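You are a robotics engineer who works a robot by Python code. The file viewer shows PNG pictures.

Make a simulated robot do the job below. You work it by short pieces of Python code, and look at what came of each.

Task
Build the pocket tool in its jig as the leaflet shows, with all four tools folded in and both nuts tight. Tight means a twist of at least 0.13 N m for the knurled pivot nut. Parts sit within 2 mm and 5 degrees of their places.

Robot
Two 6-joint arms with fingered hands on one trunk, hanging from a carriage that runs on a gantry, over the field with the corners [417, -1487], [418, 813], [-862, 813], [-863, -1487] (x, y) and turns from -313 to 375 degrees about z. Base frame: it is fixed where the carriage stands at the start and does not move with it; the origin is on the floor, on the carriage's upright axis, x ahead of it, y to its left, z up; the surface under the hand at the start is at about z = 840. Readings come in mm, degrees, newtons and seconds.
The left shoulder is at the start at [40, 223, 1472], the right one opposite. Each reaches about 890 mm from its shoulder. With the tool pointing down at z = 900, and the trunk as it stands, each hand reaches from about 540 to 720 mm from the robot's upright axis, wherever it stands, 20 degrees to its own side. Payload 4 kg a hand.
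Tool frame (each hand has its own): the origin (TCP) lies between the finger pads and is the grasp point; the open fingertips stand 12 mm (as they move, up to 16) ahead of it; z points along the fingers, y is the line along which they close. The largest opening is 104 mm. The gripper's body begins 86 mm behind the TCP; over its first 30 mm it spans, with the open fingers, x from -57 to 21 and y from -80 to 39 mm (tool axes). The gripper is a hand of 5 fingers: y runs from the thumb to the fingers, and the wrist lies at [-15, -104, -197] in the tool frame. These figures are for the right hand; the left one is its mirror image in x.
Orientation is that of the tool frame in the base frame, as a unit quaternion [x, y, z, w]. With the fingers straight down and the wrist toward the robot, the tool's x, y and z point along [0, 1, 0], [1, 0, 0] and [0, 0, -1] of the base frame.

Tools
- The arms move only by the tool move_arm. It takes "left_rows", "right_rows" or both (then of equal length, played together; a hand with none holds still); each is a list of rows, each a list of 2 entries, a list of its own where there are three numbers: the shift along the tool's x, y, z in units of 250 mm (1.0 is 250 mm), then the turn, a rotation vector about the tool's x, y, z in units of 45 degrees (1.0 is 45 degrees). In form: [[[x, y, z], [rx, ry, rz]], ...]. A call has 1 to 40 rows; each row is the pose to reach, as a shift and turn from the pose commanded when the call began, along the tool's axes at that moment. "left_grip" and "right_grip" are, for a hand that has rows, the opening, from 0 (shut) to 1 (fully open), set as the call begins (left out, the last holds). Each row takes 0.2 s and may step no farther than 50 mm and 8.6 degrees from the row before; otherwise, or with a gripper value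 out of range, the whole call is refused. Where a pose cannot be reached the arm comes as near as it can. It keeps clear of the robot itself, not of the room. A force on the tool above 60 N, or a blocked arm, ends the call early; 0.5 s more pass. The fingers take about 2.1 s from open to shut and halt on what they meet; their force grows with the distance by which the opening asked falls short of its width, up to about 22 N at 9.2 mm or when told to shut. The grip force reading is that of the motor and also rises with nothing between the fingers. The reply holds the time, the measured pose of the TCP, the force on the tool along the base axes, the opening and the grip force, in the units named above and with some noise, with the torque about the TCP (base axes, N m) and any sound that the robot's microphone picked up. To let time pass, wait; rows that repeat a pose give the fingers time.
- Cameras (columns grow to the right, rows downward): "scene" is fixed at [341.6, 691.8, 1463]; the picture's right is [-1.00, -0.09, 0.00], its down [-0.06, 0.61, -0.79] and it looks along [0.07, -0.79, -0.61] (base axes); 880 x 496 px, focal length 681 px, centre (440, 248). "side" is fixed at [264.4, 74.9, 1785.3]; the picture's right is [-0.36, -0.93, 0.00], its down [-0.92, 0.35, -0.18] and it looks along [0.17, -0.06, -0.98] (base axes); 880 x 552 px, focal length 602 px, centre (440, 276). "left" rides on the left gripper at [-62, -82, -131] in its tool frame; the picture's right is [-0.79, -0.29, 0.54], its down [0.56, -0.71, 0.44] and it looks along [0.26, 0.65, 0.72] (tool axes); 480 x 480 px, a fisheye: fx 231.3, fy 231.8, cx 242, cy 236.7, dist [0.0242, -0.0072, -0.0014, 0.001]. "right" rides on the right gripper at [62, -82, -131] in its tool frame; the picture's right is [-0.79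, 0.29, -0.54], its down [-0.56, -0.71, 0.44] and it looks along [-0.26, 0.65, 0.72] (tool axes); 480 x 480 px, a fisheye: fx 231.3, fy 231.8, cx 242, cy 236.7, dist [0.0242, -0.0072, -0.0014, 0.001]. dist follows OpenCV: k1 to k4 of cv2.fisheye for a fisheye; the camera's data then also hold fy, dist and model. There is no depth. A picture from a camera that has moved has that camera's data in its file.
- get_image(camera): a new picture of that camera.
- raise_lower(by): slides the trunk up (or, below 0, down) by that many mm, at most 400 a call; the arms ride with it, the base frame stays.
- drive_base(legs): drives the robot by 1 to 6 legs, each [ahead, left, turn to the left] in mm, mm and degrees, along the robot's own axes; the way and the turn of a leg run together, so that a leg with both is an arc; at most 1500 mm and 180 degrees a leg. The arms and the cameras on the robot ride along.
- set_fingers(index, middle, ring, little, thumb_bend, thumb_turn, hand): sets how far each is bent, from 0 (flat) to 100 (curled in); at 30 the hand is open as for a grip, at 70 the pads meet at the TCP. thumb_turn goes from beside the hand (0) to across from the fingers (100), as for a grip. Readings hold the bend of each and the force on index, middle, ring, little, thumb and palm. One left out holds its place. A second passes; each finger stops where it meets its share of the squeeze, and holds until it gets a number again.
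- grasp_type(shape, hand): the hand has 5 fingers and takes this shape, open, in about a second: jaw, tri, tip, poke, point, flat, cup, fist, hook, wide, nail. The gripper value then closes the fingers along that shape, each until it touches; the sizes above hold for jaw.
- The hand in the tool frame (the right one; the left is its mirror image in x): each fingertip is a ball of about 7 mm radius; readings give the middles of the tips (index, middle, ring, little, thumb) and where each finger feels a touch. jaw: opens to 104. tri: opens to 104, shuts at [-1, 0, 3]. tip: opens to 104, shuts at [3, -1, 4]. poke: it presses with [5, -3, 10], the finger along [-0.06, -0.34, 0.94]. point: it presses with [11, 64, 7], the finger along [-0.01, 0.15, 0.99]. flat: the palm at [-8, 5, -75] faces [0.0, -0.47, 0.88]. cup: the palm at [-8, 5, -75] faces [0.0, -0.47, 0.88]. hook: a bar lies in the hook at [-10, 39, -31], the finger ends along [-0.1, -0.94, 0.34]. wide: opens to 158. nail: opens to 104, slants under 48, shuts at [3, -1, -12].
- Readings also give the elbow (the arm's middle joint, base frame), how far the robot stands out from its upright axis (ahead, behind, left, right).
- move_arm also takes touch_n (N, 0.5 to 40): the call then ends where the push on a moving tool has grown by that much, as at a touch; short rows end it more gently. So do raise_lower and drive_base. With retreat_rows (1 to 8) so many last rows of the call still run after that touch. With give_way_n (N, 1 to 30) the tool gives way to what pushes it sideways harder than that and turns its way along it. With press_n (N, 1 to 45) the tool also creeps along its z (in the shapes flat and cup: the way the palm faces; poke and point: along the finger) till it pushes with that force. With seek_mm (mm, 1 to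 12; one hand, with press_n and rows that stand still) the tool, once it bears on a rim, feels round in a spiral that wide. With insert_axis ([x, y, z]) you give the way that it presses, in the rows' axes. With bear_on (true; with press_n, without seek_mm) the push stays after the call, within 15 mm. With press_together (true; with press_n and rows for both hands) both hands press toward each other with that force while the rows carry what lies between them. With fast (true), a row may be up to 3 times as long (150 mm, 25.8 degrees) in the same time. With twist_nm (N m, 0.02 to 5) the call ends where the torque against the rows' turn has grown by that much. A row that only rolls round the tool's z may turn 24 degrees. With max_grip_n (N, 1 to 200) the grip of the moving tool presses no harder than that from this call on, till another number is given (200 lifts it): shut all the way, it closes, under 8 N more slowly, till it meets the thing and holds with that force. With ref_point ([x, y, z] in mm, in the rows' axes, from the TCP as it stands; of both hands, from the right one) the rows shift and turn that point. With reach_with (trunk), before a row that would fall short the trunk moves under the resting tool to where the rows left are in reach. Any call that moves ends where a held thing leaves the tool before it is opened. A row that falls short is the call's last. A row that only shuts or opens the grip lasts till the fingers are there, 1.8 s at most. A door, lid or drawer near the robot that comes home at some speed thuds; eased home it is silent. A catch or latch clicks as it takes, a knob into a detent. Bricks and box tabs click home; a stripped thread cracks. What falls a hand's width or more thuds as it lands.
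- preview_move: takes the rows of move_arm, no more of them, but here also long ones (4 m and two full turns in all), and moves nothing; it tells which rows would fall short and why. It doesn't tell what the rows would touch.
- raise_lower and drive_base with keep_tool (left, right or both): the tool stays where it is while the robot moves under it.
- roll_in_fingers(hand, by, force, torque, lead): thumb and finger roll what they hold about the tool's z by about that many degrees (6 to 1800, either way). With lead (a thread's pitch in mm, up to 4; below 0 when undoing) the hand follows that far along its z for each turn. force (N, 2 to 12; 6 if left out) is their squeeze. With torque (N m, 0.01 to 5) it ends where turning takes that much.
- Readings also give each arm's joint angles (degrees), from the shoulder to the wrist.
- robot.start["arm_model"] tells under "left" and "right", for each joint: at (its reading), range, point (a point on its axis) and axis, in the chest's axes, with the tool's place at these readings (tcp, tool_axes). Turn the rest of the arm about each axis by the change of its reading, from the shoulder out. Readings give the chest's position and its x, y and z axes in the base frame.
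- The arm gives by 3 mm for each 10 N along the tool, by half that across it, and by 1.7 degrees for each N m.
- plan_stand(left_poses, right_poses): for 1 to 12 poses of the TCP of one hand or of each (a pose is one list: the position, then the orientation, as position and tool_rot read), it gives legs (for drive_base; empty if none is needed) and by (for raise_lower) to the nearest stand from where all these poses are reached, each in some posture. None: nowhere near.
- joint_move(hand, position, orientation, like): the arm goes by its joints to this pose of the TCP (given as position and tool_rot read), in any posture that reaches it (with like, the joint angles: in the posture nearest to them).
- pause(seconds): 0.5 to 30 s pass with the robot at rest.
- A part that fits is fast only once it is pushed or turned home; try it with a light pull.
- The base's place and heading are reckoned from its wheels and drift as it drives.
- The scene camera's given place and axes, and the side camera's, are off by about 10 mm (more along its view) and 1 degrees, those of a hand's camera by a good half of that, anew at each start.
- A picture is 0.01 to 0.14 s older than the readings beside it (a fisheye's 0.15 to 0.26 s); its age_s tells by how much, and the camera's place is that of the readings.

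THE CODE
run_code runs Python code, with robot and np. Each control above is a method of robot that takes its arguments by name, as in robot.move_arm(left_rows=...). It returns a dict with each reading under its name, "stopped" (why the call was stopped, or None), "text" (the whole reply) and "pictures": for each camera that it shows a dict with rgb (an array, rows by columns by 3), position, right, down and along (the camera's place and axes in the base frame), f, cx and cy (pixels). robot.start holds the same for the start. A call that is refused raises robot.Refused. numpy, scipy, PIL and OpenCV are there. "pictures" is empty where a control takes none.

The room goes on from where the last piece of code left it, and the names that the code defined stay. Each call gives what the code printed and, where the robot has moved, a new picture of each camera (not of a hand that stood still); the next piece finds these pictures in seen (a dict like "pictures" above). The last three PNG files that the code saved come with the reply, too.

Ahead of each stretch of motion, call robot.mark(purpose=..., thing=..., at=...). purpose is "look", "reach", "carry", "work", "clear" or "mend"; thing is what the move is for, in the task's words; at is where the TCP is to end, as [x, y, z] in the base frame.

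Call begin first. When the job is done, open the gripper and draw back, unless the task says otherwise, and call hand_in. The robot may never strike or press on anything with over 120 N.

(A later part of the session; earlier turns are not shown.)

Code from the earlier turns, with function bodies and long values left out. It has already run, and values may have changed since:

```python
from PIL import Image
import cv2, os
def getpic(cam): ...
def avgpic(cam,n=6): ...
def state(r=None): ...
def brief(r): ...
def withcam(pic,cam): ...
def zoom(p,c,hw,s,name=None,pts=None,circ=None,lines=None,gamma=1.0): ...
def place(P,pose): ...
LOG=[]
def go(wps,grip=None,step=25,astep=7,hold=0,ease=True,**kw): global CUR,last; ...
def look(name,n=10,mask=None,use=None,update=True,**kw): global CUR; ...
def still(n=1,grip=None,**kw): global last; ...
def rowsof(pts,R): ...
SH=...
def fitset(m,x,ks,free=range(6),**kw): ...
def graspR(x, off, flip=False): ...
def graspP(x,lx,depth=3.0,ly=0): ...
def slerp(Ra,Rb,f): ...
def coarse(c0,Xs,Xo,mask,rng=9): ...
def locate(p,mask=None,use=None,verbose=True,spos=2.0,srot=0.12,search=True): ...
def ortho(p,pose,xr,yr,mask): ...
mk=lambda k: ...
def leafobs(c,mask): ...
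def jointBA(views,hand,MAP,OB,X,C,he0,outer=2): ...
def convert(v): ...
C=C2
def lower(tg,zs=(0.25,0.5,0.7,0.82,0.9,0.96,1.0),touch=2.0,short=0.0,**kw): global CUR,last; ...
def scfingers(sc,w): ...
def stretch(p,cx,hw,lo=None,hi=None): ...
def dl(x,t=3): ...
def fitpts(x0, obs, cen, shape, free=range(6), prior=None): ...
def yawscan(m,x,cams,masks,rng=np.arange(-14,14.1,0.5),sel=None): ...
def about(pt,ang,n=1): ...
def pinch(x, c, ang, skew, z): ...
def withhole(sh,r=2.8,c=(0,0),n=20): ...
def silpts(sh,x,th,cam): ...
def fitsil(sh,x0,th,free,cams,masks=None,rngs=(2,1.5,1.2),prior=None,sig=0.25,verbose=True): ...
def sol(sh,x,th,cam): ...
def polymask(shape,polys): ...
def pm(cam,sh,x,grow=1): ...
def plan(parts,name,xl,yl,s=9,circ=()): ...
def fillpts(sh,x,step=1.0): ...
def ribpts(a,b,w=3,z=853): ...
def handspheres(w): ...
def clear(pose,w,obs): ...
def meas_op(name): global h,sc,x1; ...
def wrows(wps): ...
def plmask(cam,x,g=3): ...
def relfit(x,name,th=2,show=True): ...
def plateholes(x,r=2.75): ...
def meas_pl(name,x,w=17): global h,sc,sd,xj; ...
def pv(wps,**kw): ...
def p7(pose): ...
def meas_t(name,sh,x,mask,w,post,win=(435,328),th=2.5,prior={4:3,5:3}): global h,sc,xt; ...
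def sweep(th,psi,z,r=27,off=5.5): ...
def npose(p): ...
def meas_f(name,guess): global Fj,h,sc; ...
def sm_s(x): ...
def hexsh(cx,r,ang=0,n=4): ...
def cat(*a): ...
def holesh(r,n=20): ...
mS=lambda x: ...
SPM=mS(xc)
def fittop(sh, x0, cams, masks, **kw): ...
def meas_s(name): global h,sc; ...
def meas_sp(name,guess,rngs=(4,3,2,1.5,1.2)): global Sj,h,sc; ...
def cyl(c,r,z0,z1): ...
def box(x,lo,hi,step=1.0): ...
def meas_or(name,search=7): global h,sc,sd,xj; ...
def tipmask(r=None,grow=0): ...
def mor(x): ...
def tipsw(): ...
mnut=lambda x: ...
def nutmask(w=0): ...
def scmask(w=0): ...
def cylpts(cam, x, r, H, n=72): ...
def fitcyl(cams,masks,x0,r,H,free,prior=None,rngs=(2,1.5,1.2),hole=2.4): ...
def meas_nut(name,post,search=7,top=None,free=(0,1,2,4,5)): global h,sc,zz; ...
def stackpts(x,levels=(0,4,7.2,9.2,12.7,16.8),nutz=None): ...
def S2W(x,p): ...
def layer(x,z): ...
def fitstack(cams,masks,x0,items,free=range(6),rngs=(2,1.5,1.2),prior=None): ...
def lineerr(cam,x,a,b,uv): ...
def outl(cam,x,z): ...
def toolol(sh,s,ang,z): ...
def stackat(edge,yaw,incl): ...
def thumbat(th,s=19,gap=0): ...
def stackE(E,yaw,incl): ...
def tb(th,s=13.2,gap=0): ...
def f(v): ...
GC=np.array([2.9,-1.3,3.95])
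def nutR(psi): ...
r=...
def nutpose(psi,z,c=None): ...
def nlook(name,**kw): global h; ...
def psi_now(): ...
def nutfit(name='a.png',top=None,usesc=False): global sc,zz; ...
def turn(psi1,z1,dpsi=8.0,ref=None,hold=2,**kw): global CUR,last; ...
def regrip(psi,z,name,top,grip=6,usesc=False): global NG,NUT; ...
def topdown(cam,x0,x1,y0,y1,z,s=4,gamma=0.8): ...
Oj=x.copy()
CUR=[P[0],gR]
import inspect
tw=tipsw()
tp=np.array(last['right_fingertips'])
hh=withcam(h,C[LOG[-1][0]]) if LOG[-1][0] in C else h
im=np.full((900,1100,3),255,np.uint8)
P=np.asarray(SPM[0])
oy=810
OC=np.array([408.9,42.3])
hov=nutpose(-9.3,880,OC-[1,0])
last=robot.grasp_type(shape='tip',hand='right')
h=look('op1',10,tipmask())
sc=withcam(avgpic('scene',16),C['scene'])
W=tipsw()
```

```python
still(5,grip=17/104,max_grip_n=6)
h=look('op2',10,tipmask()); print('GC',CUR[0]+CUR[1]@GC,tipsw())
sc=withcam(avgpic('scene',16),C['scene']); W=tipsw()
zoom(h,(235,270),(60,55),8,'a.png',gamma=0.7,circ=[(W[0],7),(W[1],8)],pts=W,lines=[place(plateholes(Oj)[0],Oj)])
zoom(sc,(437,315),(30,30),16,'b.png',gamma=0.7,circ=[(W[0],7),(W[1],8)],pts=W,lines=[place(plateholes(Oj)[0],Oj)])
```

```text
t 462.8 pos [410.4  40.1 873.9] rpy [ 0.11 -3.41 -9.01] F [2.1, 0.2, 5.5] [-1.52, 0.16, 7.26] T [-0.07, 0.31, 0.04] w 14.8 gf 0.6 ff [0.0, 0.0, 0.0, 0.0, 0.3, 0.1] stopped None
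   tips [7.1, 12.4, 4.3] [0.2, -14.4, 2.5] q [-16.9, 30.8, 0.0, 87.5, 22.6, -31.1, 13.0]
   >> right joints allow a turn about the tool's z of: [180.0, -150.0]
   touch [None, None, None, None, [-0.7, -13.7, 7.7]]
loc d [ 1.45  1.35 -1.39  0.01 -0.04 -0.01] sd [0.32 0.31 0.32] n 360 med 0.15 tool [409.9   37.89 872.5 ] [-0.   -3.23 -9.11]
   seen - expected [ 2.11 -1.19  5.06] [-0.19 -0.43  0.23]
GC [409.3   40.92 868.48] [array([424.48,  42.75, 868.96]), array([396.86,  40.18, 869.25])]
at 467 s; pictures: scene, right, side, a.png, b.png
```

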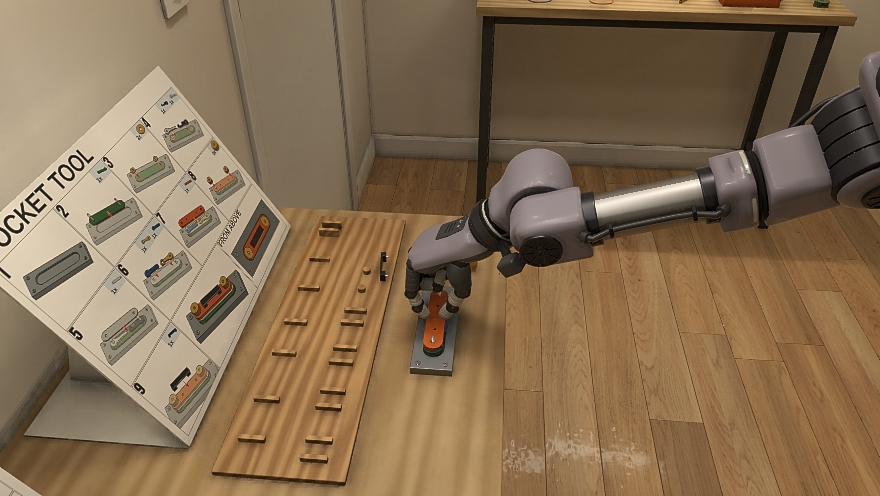

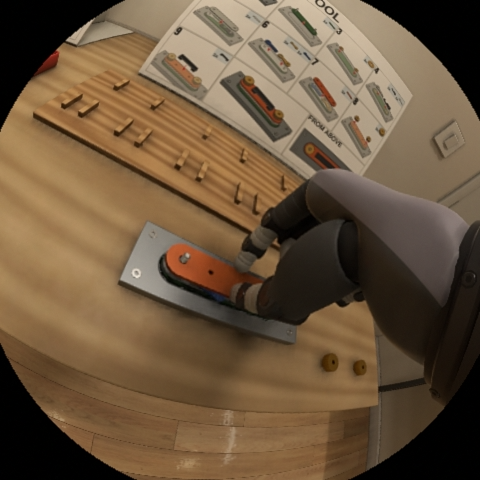

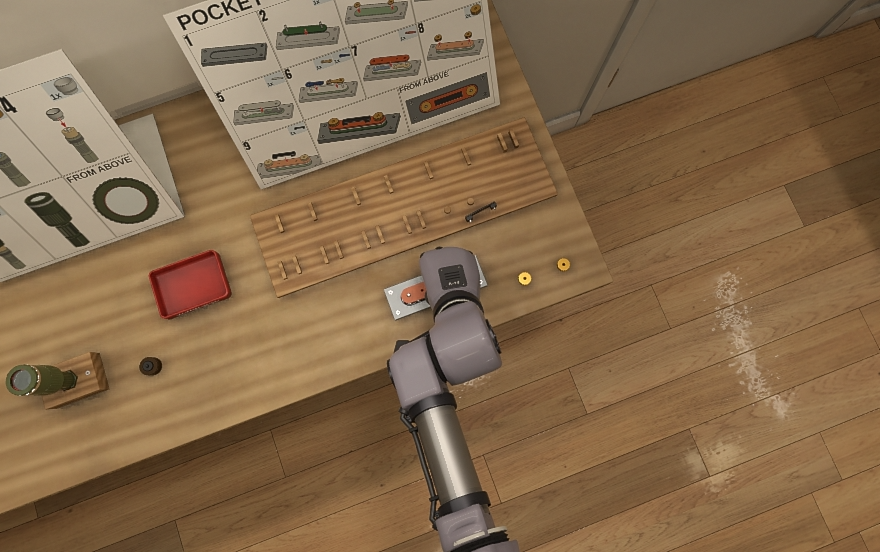

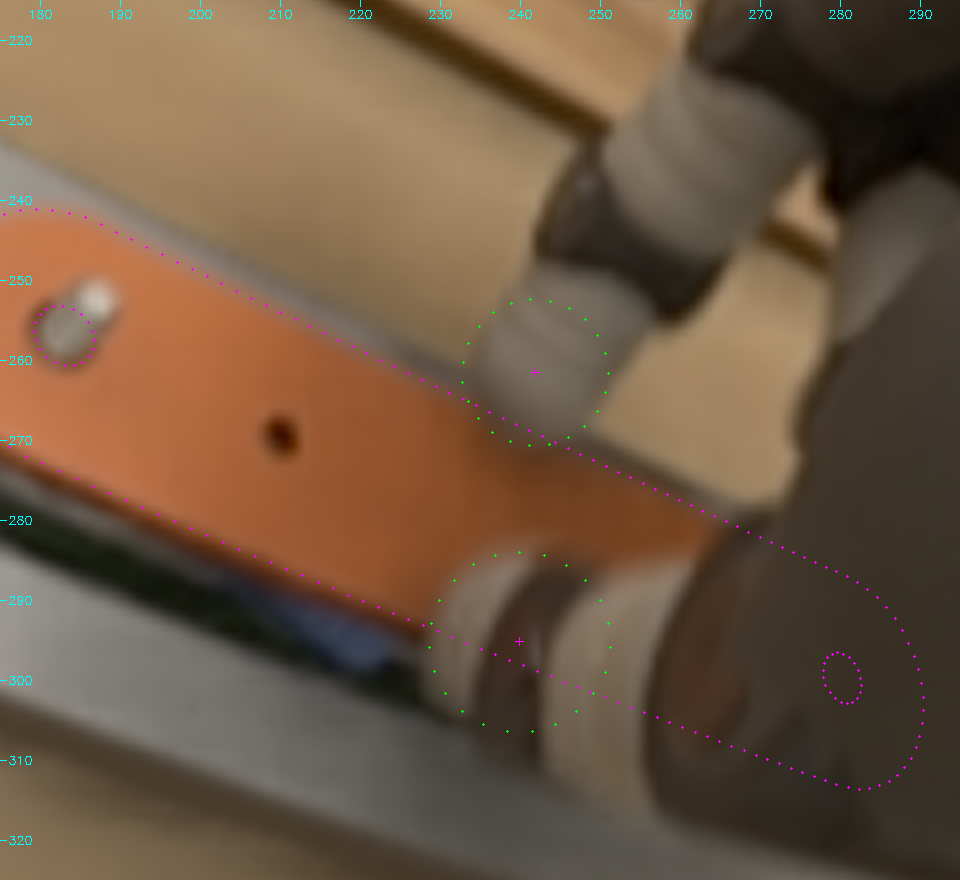

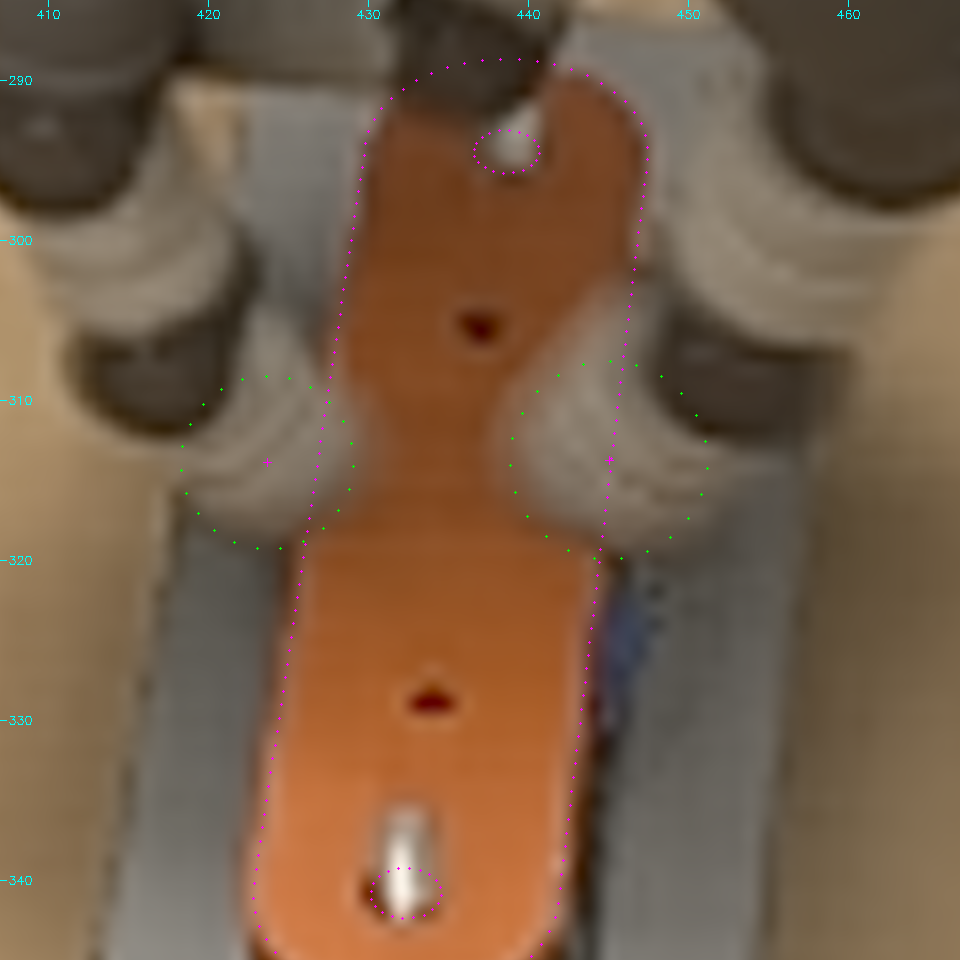

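```python
ims=[]
for i in range(12):
    p,r=getpic('scene')
    print(r['time'],r['right_position'],r['right_ft_force'],r['right_wrist_torque'],r['right_grip_width'],r['right_grasp_force'],r['right_finger forces'],r['right_fingertips'][0],r['right_fingertips'][4],r.get('right_touch'))
    ims.append(zoom(p,(437,308),(30,22),6,gamma=0.7))
Image.fromarray(np.vstack([np.hstack(ims[i:i+3]) for i in range(0,12,3)])).save('a.png')
print(r['text'])
```

```text
Traceback (most recent call last):
  File "code226", line 4, in <module>
    print(r['time'],r['right_position'],r['right_ft_force'],r['right_wrist_torque'],r['right_grip_width'],r['right_grasp_force'],r['right_finger forces'],r['right_fingertips'][0],r['right_fingertips'][4],r.get('right_touch'))
          ~^^^^^^^^
KeyError: 'time'
at 469 s; pictures: none, as the robot has not moved
```

```python
print(r.keys(), r['text'][:300])
ims=[]
for i in range(4):
    r=robot.pause(seconds=0.5)
    print(r['time'],r['right_position'],r['right_ft_force'],r.get('right_mean force'),r['right_wrist_torque'],r['right_grip_width'],r['right_grasp_force'],r['right_finger forces'],r['right_fingertips'][0],r['right_fingertips'][4],r.get('right_touch'),r['right_bend'])
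for i in range(12):
    p,r_=getpic('scene'); ims.append(zoom(p,(437,308),(30,22),6,gamma=0.7))
Image.fromarray(np.vstack([np.hstack(ims[i:i+3]) for i in range(0,12,3)])).save('a.png')
print(r['text'])
```

```text
dict_keys(['stopped', 'text', 'taken', 'pictures']) taken
472.0 [410.3, 39.2, 872.3] [-2.4, -0.1, 14.5] [-1.91, 0.06, 12.08] [0.02, 0.11, 0.04] 16.3 5.1 [0.0, 0.0, 0.0, 0.0, 0.0, 0.0] [5.9, 8.7, 2.5] [0.0, -12.1, 2.1] None [70.0, 96.0, 98.0, 99.0, 64.0, 100.0]
472.6 [411.7, 39.2, 873.7] [1.3, -0.5, 9.2] [-0.74, -0.07, 11.14] [0.07, 0.06, 0.07] 9.1 1.3 [0.0, 0.0, 0.0, 0.0, 0.1, 0.0] [5.9, 7.2, 3.0] [0.7, -11.4, 2.9] None [70.0, 98.0, 99.0, 100.0, 67.0, 100.0]
473.2 [408.6, 37.6, 873.4] [1.3, 0.3, 3.4] [0.16, 0.07, 9.24] [-0.03, 0.21, -0.04] 16.2 0.6 [0.1, 0.0, 0.0, 0.1, 0.3, 0.0] [7.0, 14.1, 4.1] [-0.4, -15.9, 1.8] None [65.0, 95.0, 97.0, 98.0, 63.0, 100.0]
473.8 [408.4, 37.6, 873.6] [-6.2, -0.2, 20.4] [-2.15, 0.21, 12.4] [0.11, 0.02, -0.06] 17.8 1.3 [0.0, 0.0, 0.0, 0.1, 0.0, 0.0] [7.0, 14.1, 4.1] [-0.9, -16.0, 1.6] None [64.0, 94.0, 96.0, 97.0, 62.0, 100.0]
time: 473.8
left_position: [601.5, 830.3, 1098.7]
left_tool_rot: [0.711, 0.704, 0.0, 0.0]
left_ft_force: [0.1, -0.1, 0.7]
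left_mean force: [0.11, -0.2, -0.01]
left_wrist_torque: [-0.02, 0.0, -0.02]
left_grip_width: 103.7
left_grasp_force: 0.1
left_shape: jaw
left_bend: [30.0, 30.0, 30.0, 30.0, 30.0, 98.0]
left_finger forces: [0.0, 0.0, 0.0, 0.1, 0.0, 0.0]
left_fingertips: [[-10.4, 58.2, 2.9], [9.8, 59.4, 3.6], [31.0, 59.3, -0.5], [55.0, 55.0, -19.0], [0.1, -59.7, 2.0]]
left_joint angles: [19.3, 7.0, 0.0, 102.3, 6.7, -84.5, 1.5]
left_elbow: [214.0, 794.9, 1158.5]
right_position: [408.4, 37.6, 873.6]
right_tool_rot: [0.76, 0.649, 0.019, 0.02]
right_ft_force: [-6.2, -0.2, 20.4]
right_mean force: [-2.15, 0.21, 12.4]
right_wrist_torque: [0.11, 0.02, -0.06]
right_grip_width: 17.8
right_grasp_force: 1.3
right_shape: tip
right_bend: [64.0, 94.0, 96.0, 97.0, 62.0, 100.0]
right_finger forces: [0.0, 0.0, 0.0, 0.1, 0.0, 0.0]
right_fingertips: [[7.0, 14.1, 4.1], [-10.3, -3.7, -49.2], [-26.4, -7.0, -57.6], [-42.2, -9.0, -62.6], [-0.9, -16.0, 1.6]]
right_joint angles: [-16.9, 30.7, 0.0, 87.5, 22.5, -31.3, 13.0]
right_elbow: [9.8, 127.7, 1181.5]
trunk travel left (down, up): [-725.0, 75.0]
robot x, y, heading: [28.8, 527.2, -0.3]
stands out: [642.0, 94.0, 370.0, 550.0]
chest position: [31.0, 527.9, 1471.9]
chest axes: [[1.0, -0.0098, 0.0002], [0.0098, 1.0, -0.0006], [-0.0002, 0.0006, 1.0]]
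at 475 s; pictures: scene, side, a.png
```

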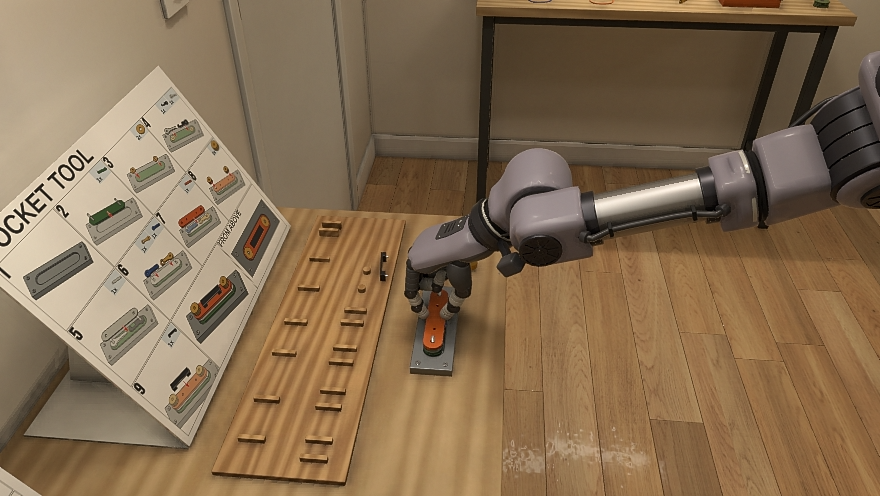

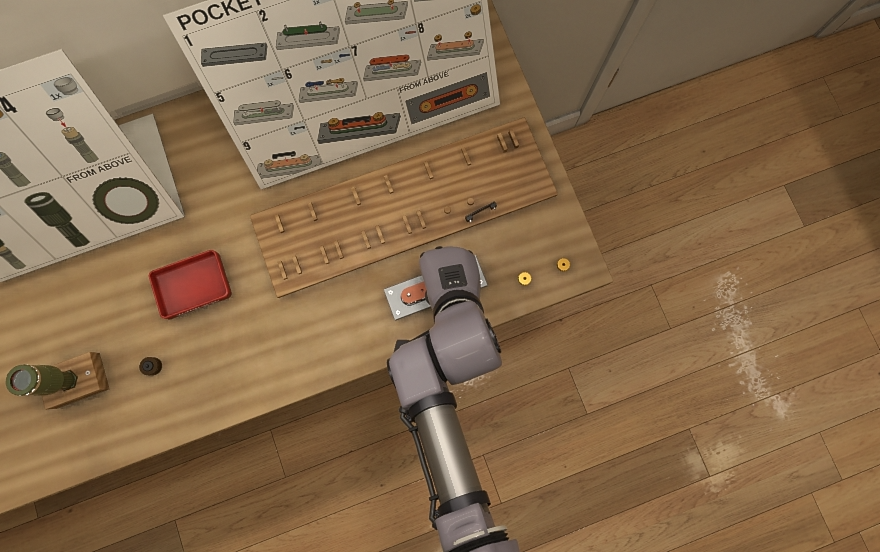

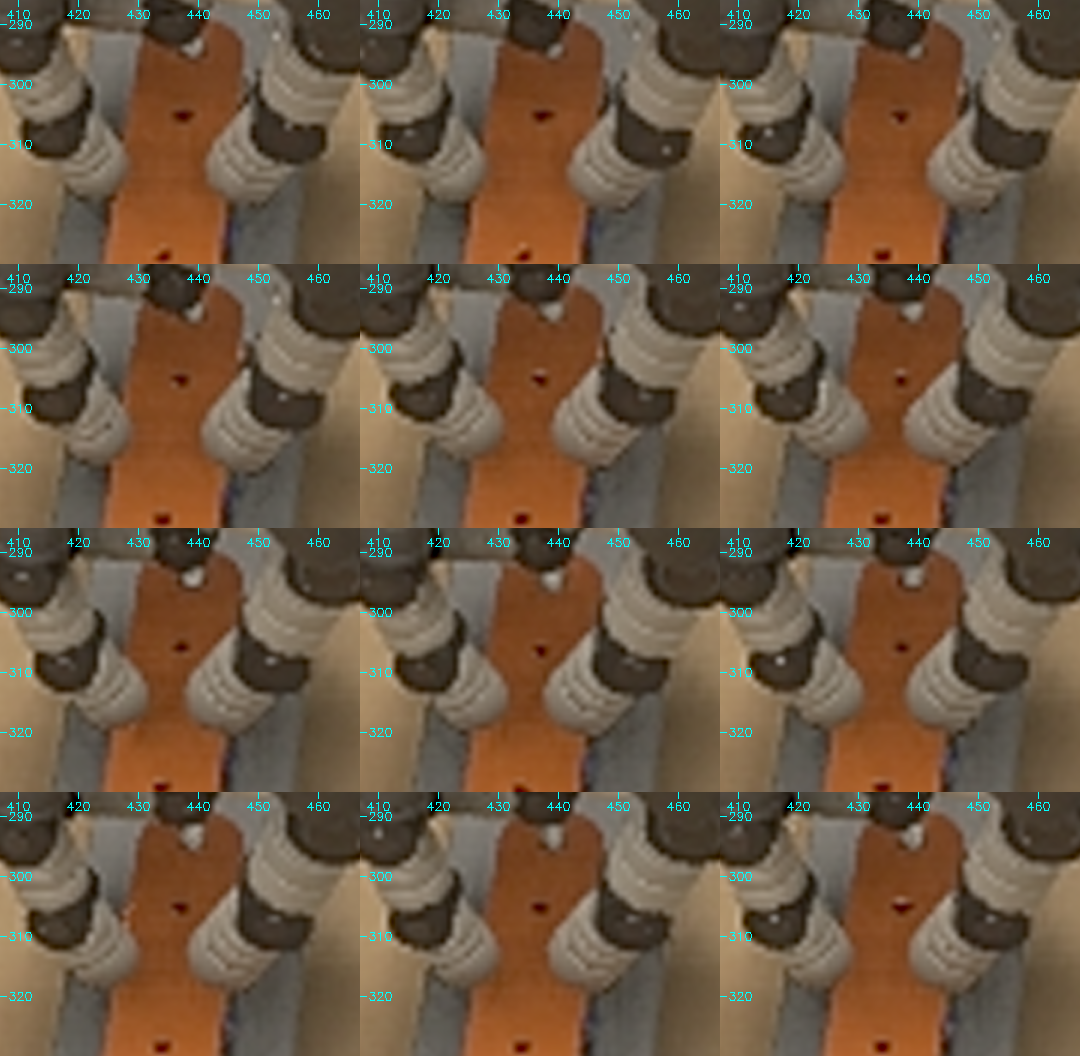

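```python
print([l[0] for l in LOG[-3:]])
CUR=[LOG[-2][1].copy(),LOG[-2][2].copy()]; print(CUR[0])
robot.mark(purpose='mend',thing='orange scale (unload the fingers)',at=[408,39,880])
go([(CUR[0]+[0,0,13],CUR[1])],step=4,hold=2)
h=look('op3',10,tipmask()); print('GC',CUR[0]+CUR[1]@GC,tipsw())
sc=withcam(avgpic('scene',16),C['scene']); sd=withcam(avgpic('side',16),C['side']); W=tipsw()
zoom(h,(225,280),(65,55),8,'a.png',gamma=0.7,circ=[(W[0],7),(W[1],8)],pts=W,lines=[place(plateholes(Oj)[0],Oj)])
zoom(sc,(437,318),(32,40),13,'b.png',gamma=0.7,circ=[(W[0],7),(W[1],8)],pts=W,lines=[place(plateholes(Oj)[0],Oj)])
```

```text
['r7', 'op1', 'op2']
[407.79  39.09 867.44]
t 476.7 pos [407.6  40.  876. ] rpy [ 0.17 -3.16 -9.18] F [0.8, 0.9, -0.1]  T [-0.02, -0.01, 0.0] w 17.8 gf 0.1 ff [0.0, 0.0, 0.1, 0.0, 0.0, 0.0] stopped stopped in row 5 (right hand): the held thing left the tool; the commanded pose is now the measured one
   tips [7.0, 14.1, 4.1] [0.3, -15.7, 2.1] q [-17.6, 31.1, 0.0, 88.5, 22.0, -31.7, 14.0]
   >> right joints allow a turn about the tool's z of: [180.0, -160.0]
   >> stopped in row 5 (right hand): the held thing left the tool; the commanded pose is now the measured one
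loc d [ 0.35  0.67  0.47 -0.   -0.03  0.05] sd [0.33 0.31 0.32] n 374 med 0.15 tool [407.86  39.07 876.13] [-0.03 -2.91 -9.24]
   seen - expected [ 0.07 -0.02 -4.31] [-0.16 -0.1   0.09]
GC [407.24  42.1  872.12] [array([424.07,  43.52, 872.8 ]), array([393.52,  41.7 , 873.29])]
at 477 s; pictures: scene, right, side, a.png, b.png
```

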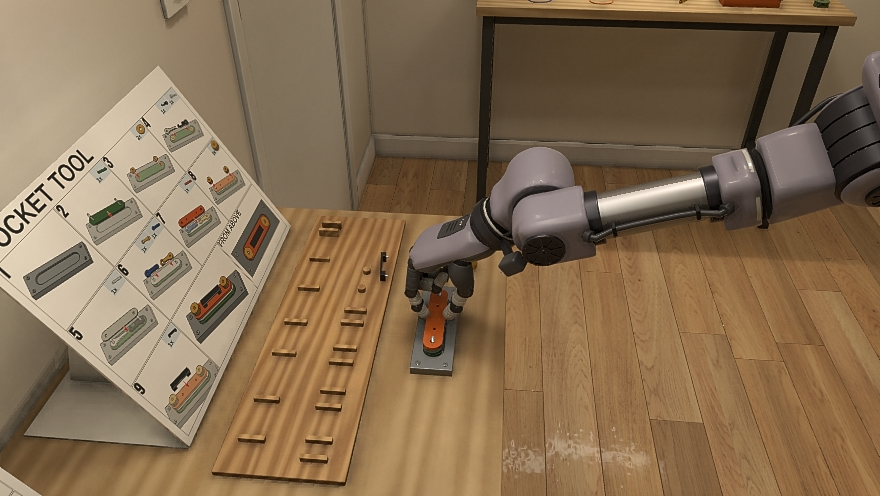

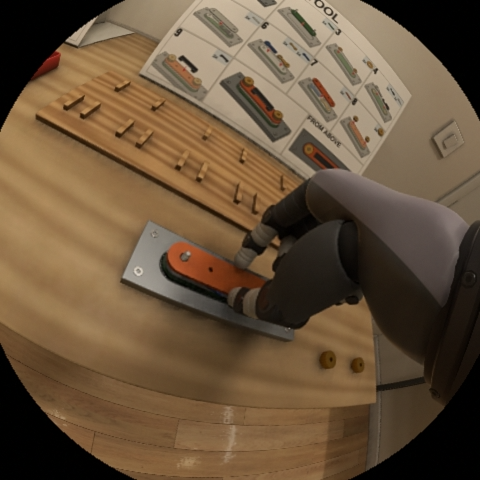

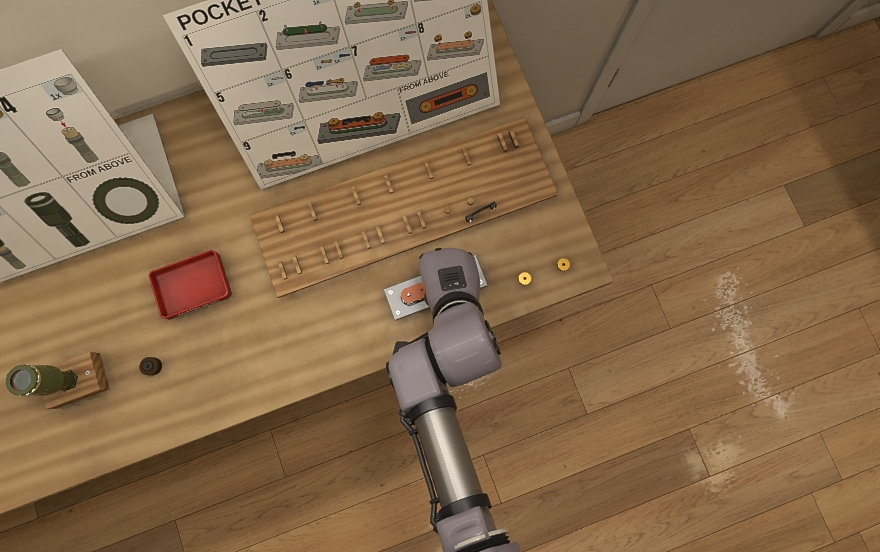

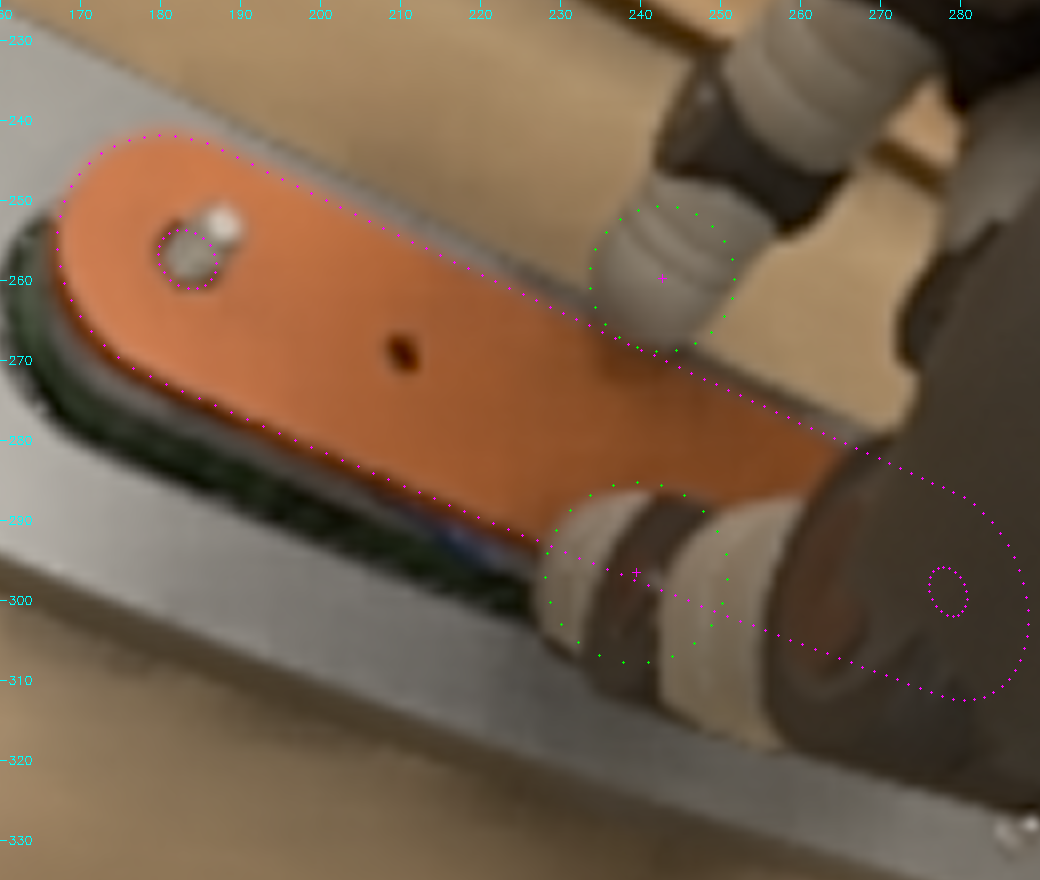

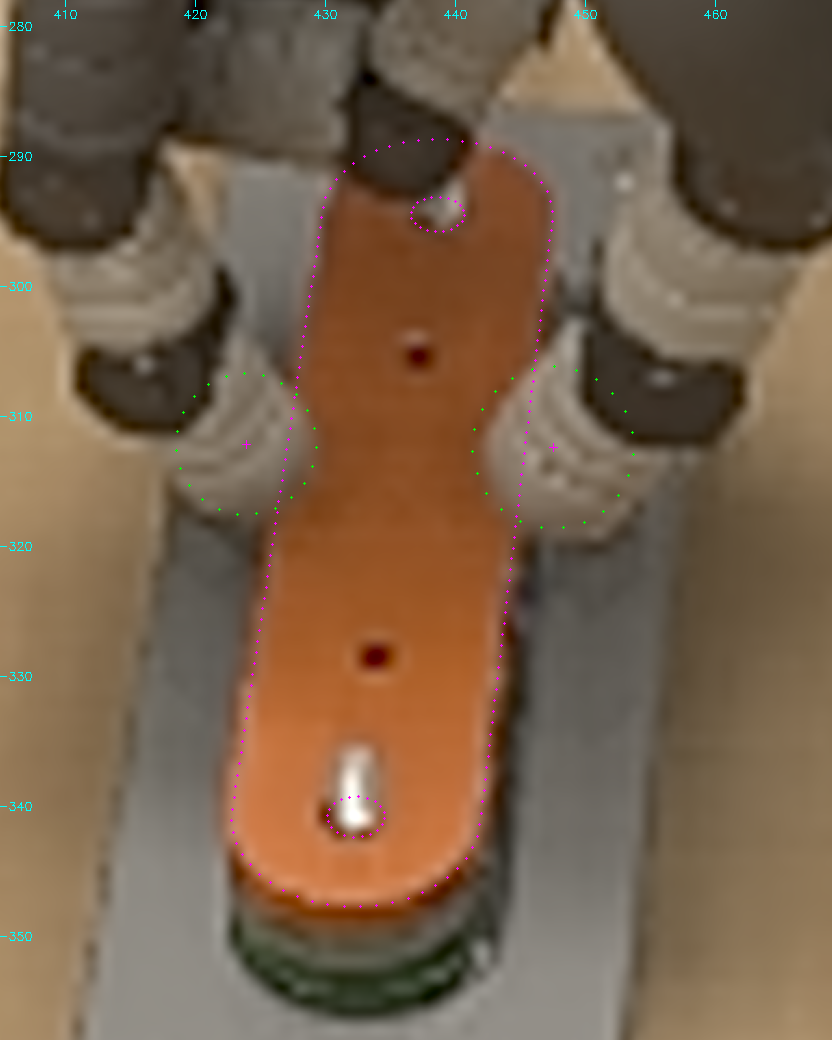

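```python
robot.mark(purpose='look',thing='orange scale (feel its top before gripping)',at=[408,39,876])
go([(CUR[0]+[0.5,0,5],CUR[1])],step=3,hold=1)
still(3,grip=4/104,max_grip_n=200)
p0=CUR[0].copy(); z0=state()[0][2]
last=robot.move_arm(right_rows=rowsof([p0-[0,0,0.7*k] for k in range(1,14)],CUR[1]),touch_n=1.5); brief(last); print(last.get('right_touch'))
r=robot.pause(seconds=0.6); brief(r); print(r.get('right_touch')); last=r
h=look('op4',10,tipmask()); print('GC',CUR[0]+CUR[1]@GC,tipsw())
sc=withcam(avgpic('scene',16),C['scene']); W=tipsw()
zoom(h,(235,275),(55,45),8,'a.png',gamma=0.7,circ=[(W[0],7),(W[1],8)],pts=W,lines=[place(plateholes(Oj)[0],Oj)])
zoom(sc,(437,310),(25,25),18,'b.png',gamma=0.7,circ=[(W[0],7),(W[1],8)],pts=W,lines=[place(plateholes(Oj)[0],Oj)])
```

```text
t 477.4 pos [408.1  42.  881.3] rpy [ 0.17 -3.16 -9.18] F [0.6, -0.8, -0.8]  T [0.0, -0.03, -0.01] w 17.8 gf 0.1 ff [0.0, 0.0, 0.1, 0.0, 0.0, 0.0] stopped None
   tips [7.0, 14.1, 4.1] [0.5, -17.0, 2.7] q [-18.1, 31.7, 0.0, 89.7, 21.8, -32.3, 15.1]
   >> right joints allow a turn about the tool's z of: [170.0, -160.0]
t 479.2 pos [408.2  42.2 881. ] rpy [ 0.17 -3.16 -9.18] F [0.1, 0.3, -0.2] [0.2, 0.13, -0.02] T [0.0, 0.01, -0.04] w 2.4 gf 0.0 ff [0.0, 0.1, 0.0, 0.0, 0.1, 0.1] stopped None
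   tips [5.9, 8.4, 4.5] [-0.3, -9.2, 3.2] q [-18.1, 31.7, 0.0, 89.7, 21.8, -32.3, 15.0]
   >> right joints allow a turn about the tool's z of: [170.0, -160.0]
   touch None
t 482.0 pos [409.4  40.7 876.1] rpy [ 0.16 -3.   -9.17] F [-1.2, -0.3, 3.2]  T [0.04, 0.0, -0.02] w 2.1 gf 0.1 ff [0.1, 0.0, 0.0, 0.0, 0.2, 0.0] stopped stopped in row 11 (right hand): the force on the tool changed by as much as was asked; the commanded pose now lies on the row's line, as far along as the tool got
   tips [5.9, 8.4, 4.5] [-0.3, -11.1, 3.0] q [-17.4, 31.1, 0.0, 88.5, 22.1, -31.8, 14.0]
   >> right joints allow a turn about the tool's z of: [180.0, -160.0]
   >> stopped in row 11 (right hand): the force on the tool changed by as much as was asked; the commanded pose now lies on the row's line, as far along as the tool got
None
t 482.7 pos [409.5  40.7 876.1] rpy [ 0.08 -3.08 -9.17] F [-0.6, -0.6, 2.6] [-0.27, -0.35, 2.0] T [0.02, -0.01, -0.02] w 2.1 gf 0.0 ff [0.0, 0.1, 0.0, 0.1, 0.2, 0.1] stopped None
   tips [5.9, 8.4, 4.5] [-0.3, -11.1, 3.0] q [-17.4, 31.1, 0.0, 88.5, 22.1, -31.8, 14.0]
None
loc d [-0.57 -0.98  0.5  -0.03 -0.03  0.06] sd [0.33 0.31 0.31] n 369 med 0.12 tool [408.87  39.5  876.88] [-0.05 -2.86 -9.18]
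   seen - expected [ 0.51  0.43 -4.25] [-0.01  0.05  0.06]
GC [408.24  42.53 872.87] [array([419.3 ,  43.79, 872.85]), array([399.01,  40.79, 873.38])]
at 485 s; pictures: scene, right, side, a.png, b.png
```

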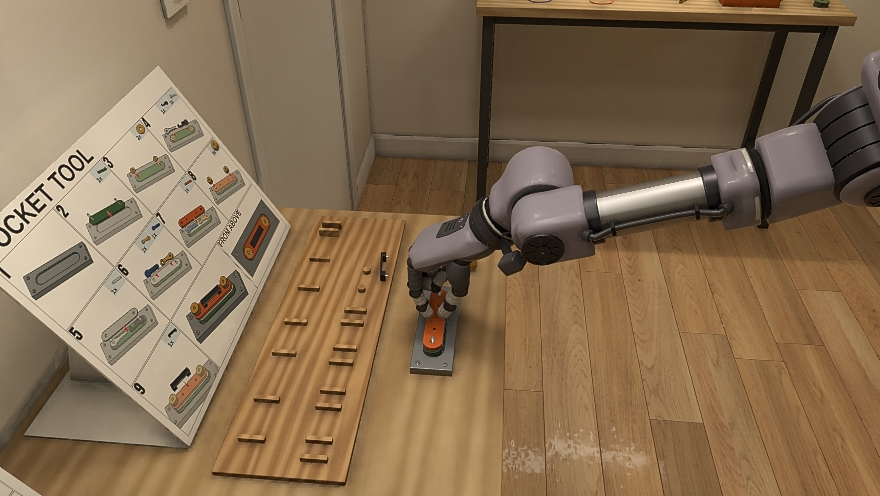

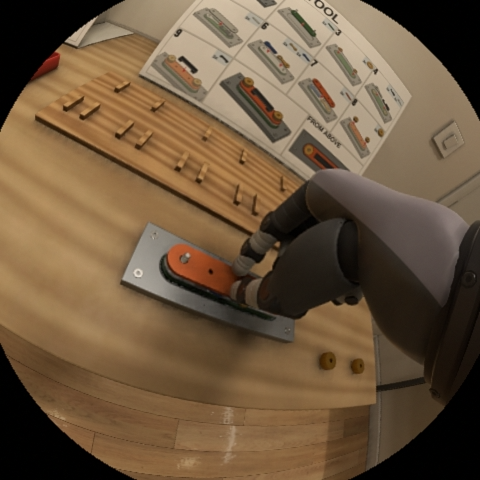

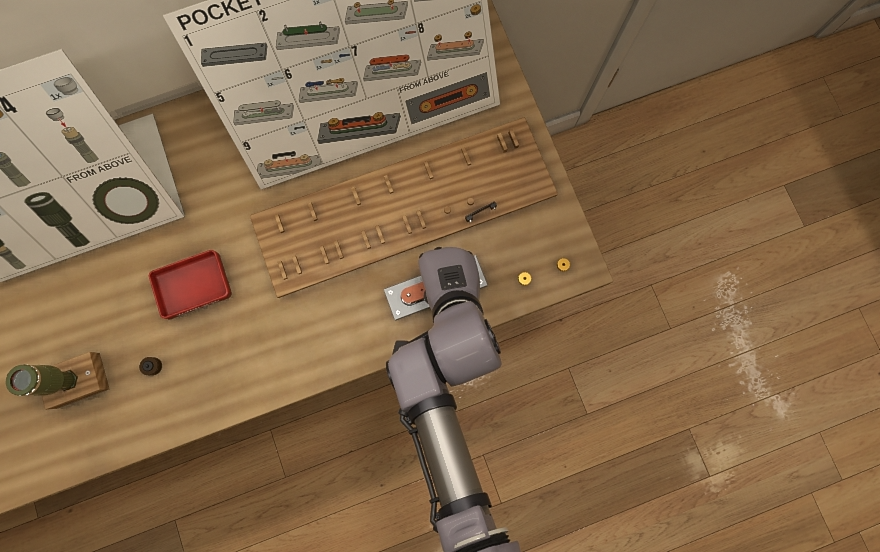

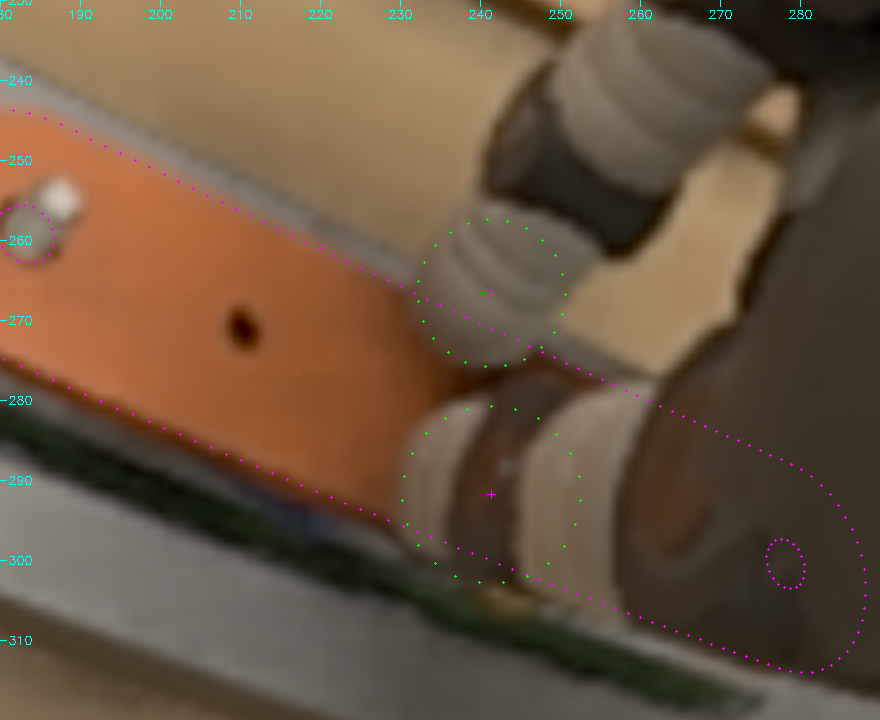

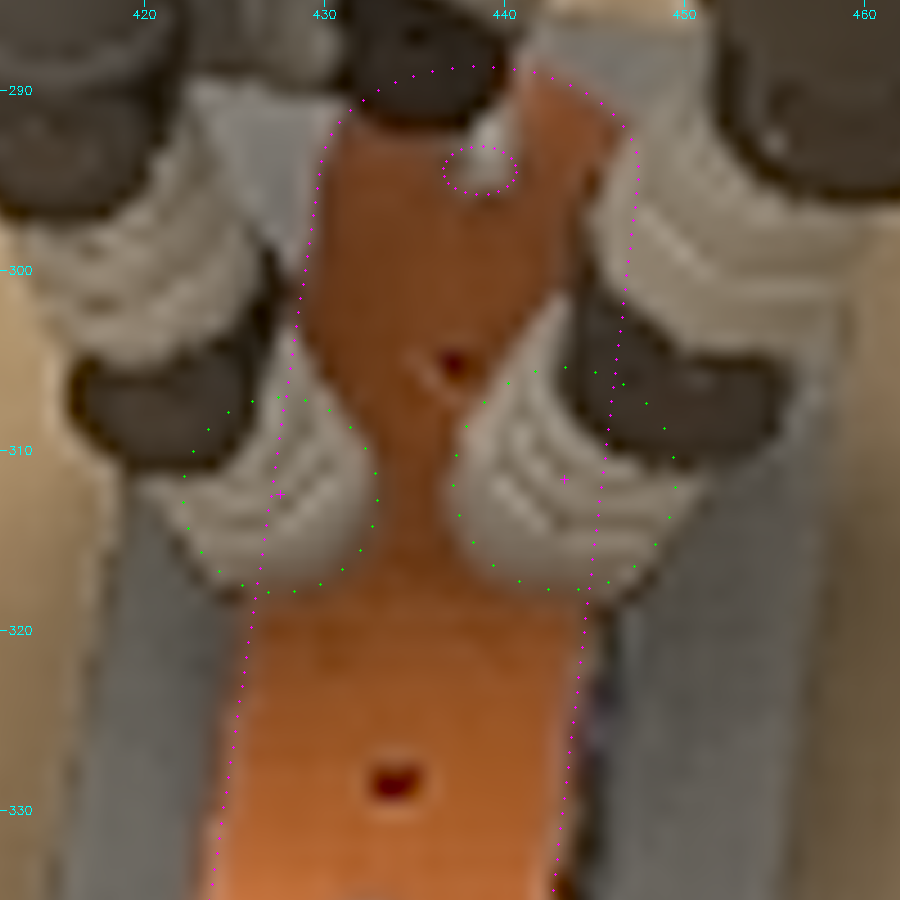

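```python
robot.mark(purpose='mend',thing='orange scale (low, light pad pinch)',at=[408,38,866])
go([(CUR[0]+[0,0,4],CUR[1])],step=4,hold=0,max_grip_n=3)
still(3,grip=29/104)
go([nutpose(-9.3,870,[407.9,41.0]),nutpose(-9.3,862.3,[407.9,41.0])],step=2.5,hold=2,touch_n=2)
h=look('op5',10,tipmask()); print('GC',CUR[0]+CUR[1]@GC,tipsw())
sc=withcam(avgpic('scene',16),C['scene']); W=tipsw()
zoom(h,(235,275),(55,45),8,'a.png',gamma=0.7,circ=[(W[0],7),(W[1],8)],pts=W,lines=[place(plateholes(Oj)[0],Oj)])
zoom(sc,(437,315),(28,25),18,'b.png',gamma=0.7,circ=[(W[0],7),(W[1],8)],pts=W,lines=[place(plateholes(Oj)[0],Oj)])
```

```text
t 485.8 pos [406.8  41.  879.8] rpy [ 0.08 -3.08 -9.17] F [-0.3, -0.7, 0.3]  T [-0.02, 0.01, 0.01] w 2.1 gf 0.0 ff [0.1, 0.1, 0.0, 0.0, 0.0, 0.0] stopped None
   tips [5.9, 8.4, 4.5] [-0.4, -9.7, 2.9] q [-18.0, 31.4, 0.0, 89.4, 21.7, -32.1, 14.8]
   >> right joints allow a turn about the tool's z of: [170.0, -160.0]
t 487.3 pos [406.8  40.9 879.7] rpy [ 0.08 -3.08 -9.17] F [-0.5, 0.0, 0.0] [-0.06, 0.1, 0.01] T [0.0, 0.0, -0.02] w 27.5 gf 0.1 ff [0.1, 0.1, 0.1, 0.0, 0.0, 0.1] stopped None
   tips [7.6, 20.4, 3.8] [0.1, -23.4, 2.1] q [-18.0, 31.4, 0.0, 89.4, 21.7, -32.1, 14.8]
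   >> right joints allow a turn about the tool's z of: [170.0, -160.0]
   touch None
t 489.3 pos [408.2  39.1 865.7] rpy [ 0.08 -3.08 -9.17] F [-0.2, 0.4, -1.0] [-0.34, 0.68, -0.15] T [-0.01, 0.02, -0.01] w 27.7 gf 0.0 ff [0.1, 0.1, 0.0, 0.1, 0.1, 0.0] stopped None
   tips [7.6, 20.4, 3.8] [0.1, -23.4, 2.1] q [-16.6, 30.2, 0.0, 86.1, 22.8, -30.4, 12.0]
   >> right joints allow a turn about the tool's z of: [180.0, -130.0]
loc d [ 0.22  0.94  0.91  0.01 -0.06  0.01] sd [0.32 0.3  0.34] n 345 med 0.16 tool [407.66  38.04 865.18] [ 0.01 -3.1  -9.22]
   seen - expected [-0.85  0.08 -1.13] [-0.01 -0.1   0.08]
GC [407.05  41.08 861.17] [array([430.17,  42.09, 862.55]), array([385.7 ,  41.71, 861.88])]
at 489 s; pictures: scene, right, side, a.png, b.png
```

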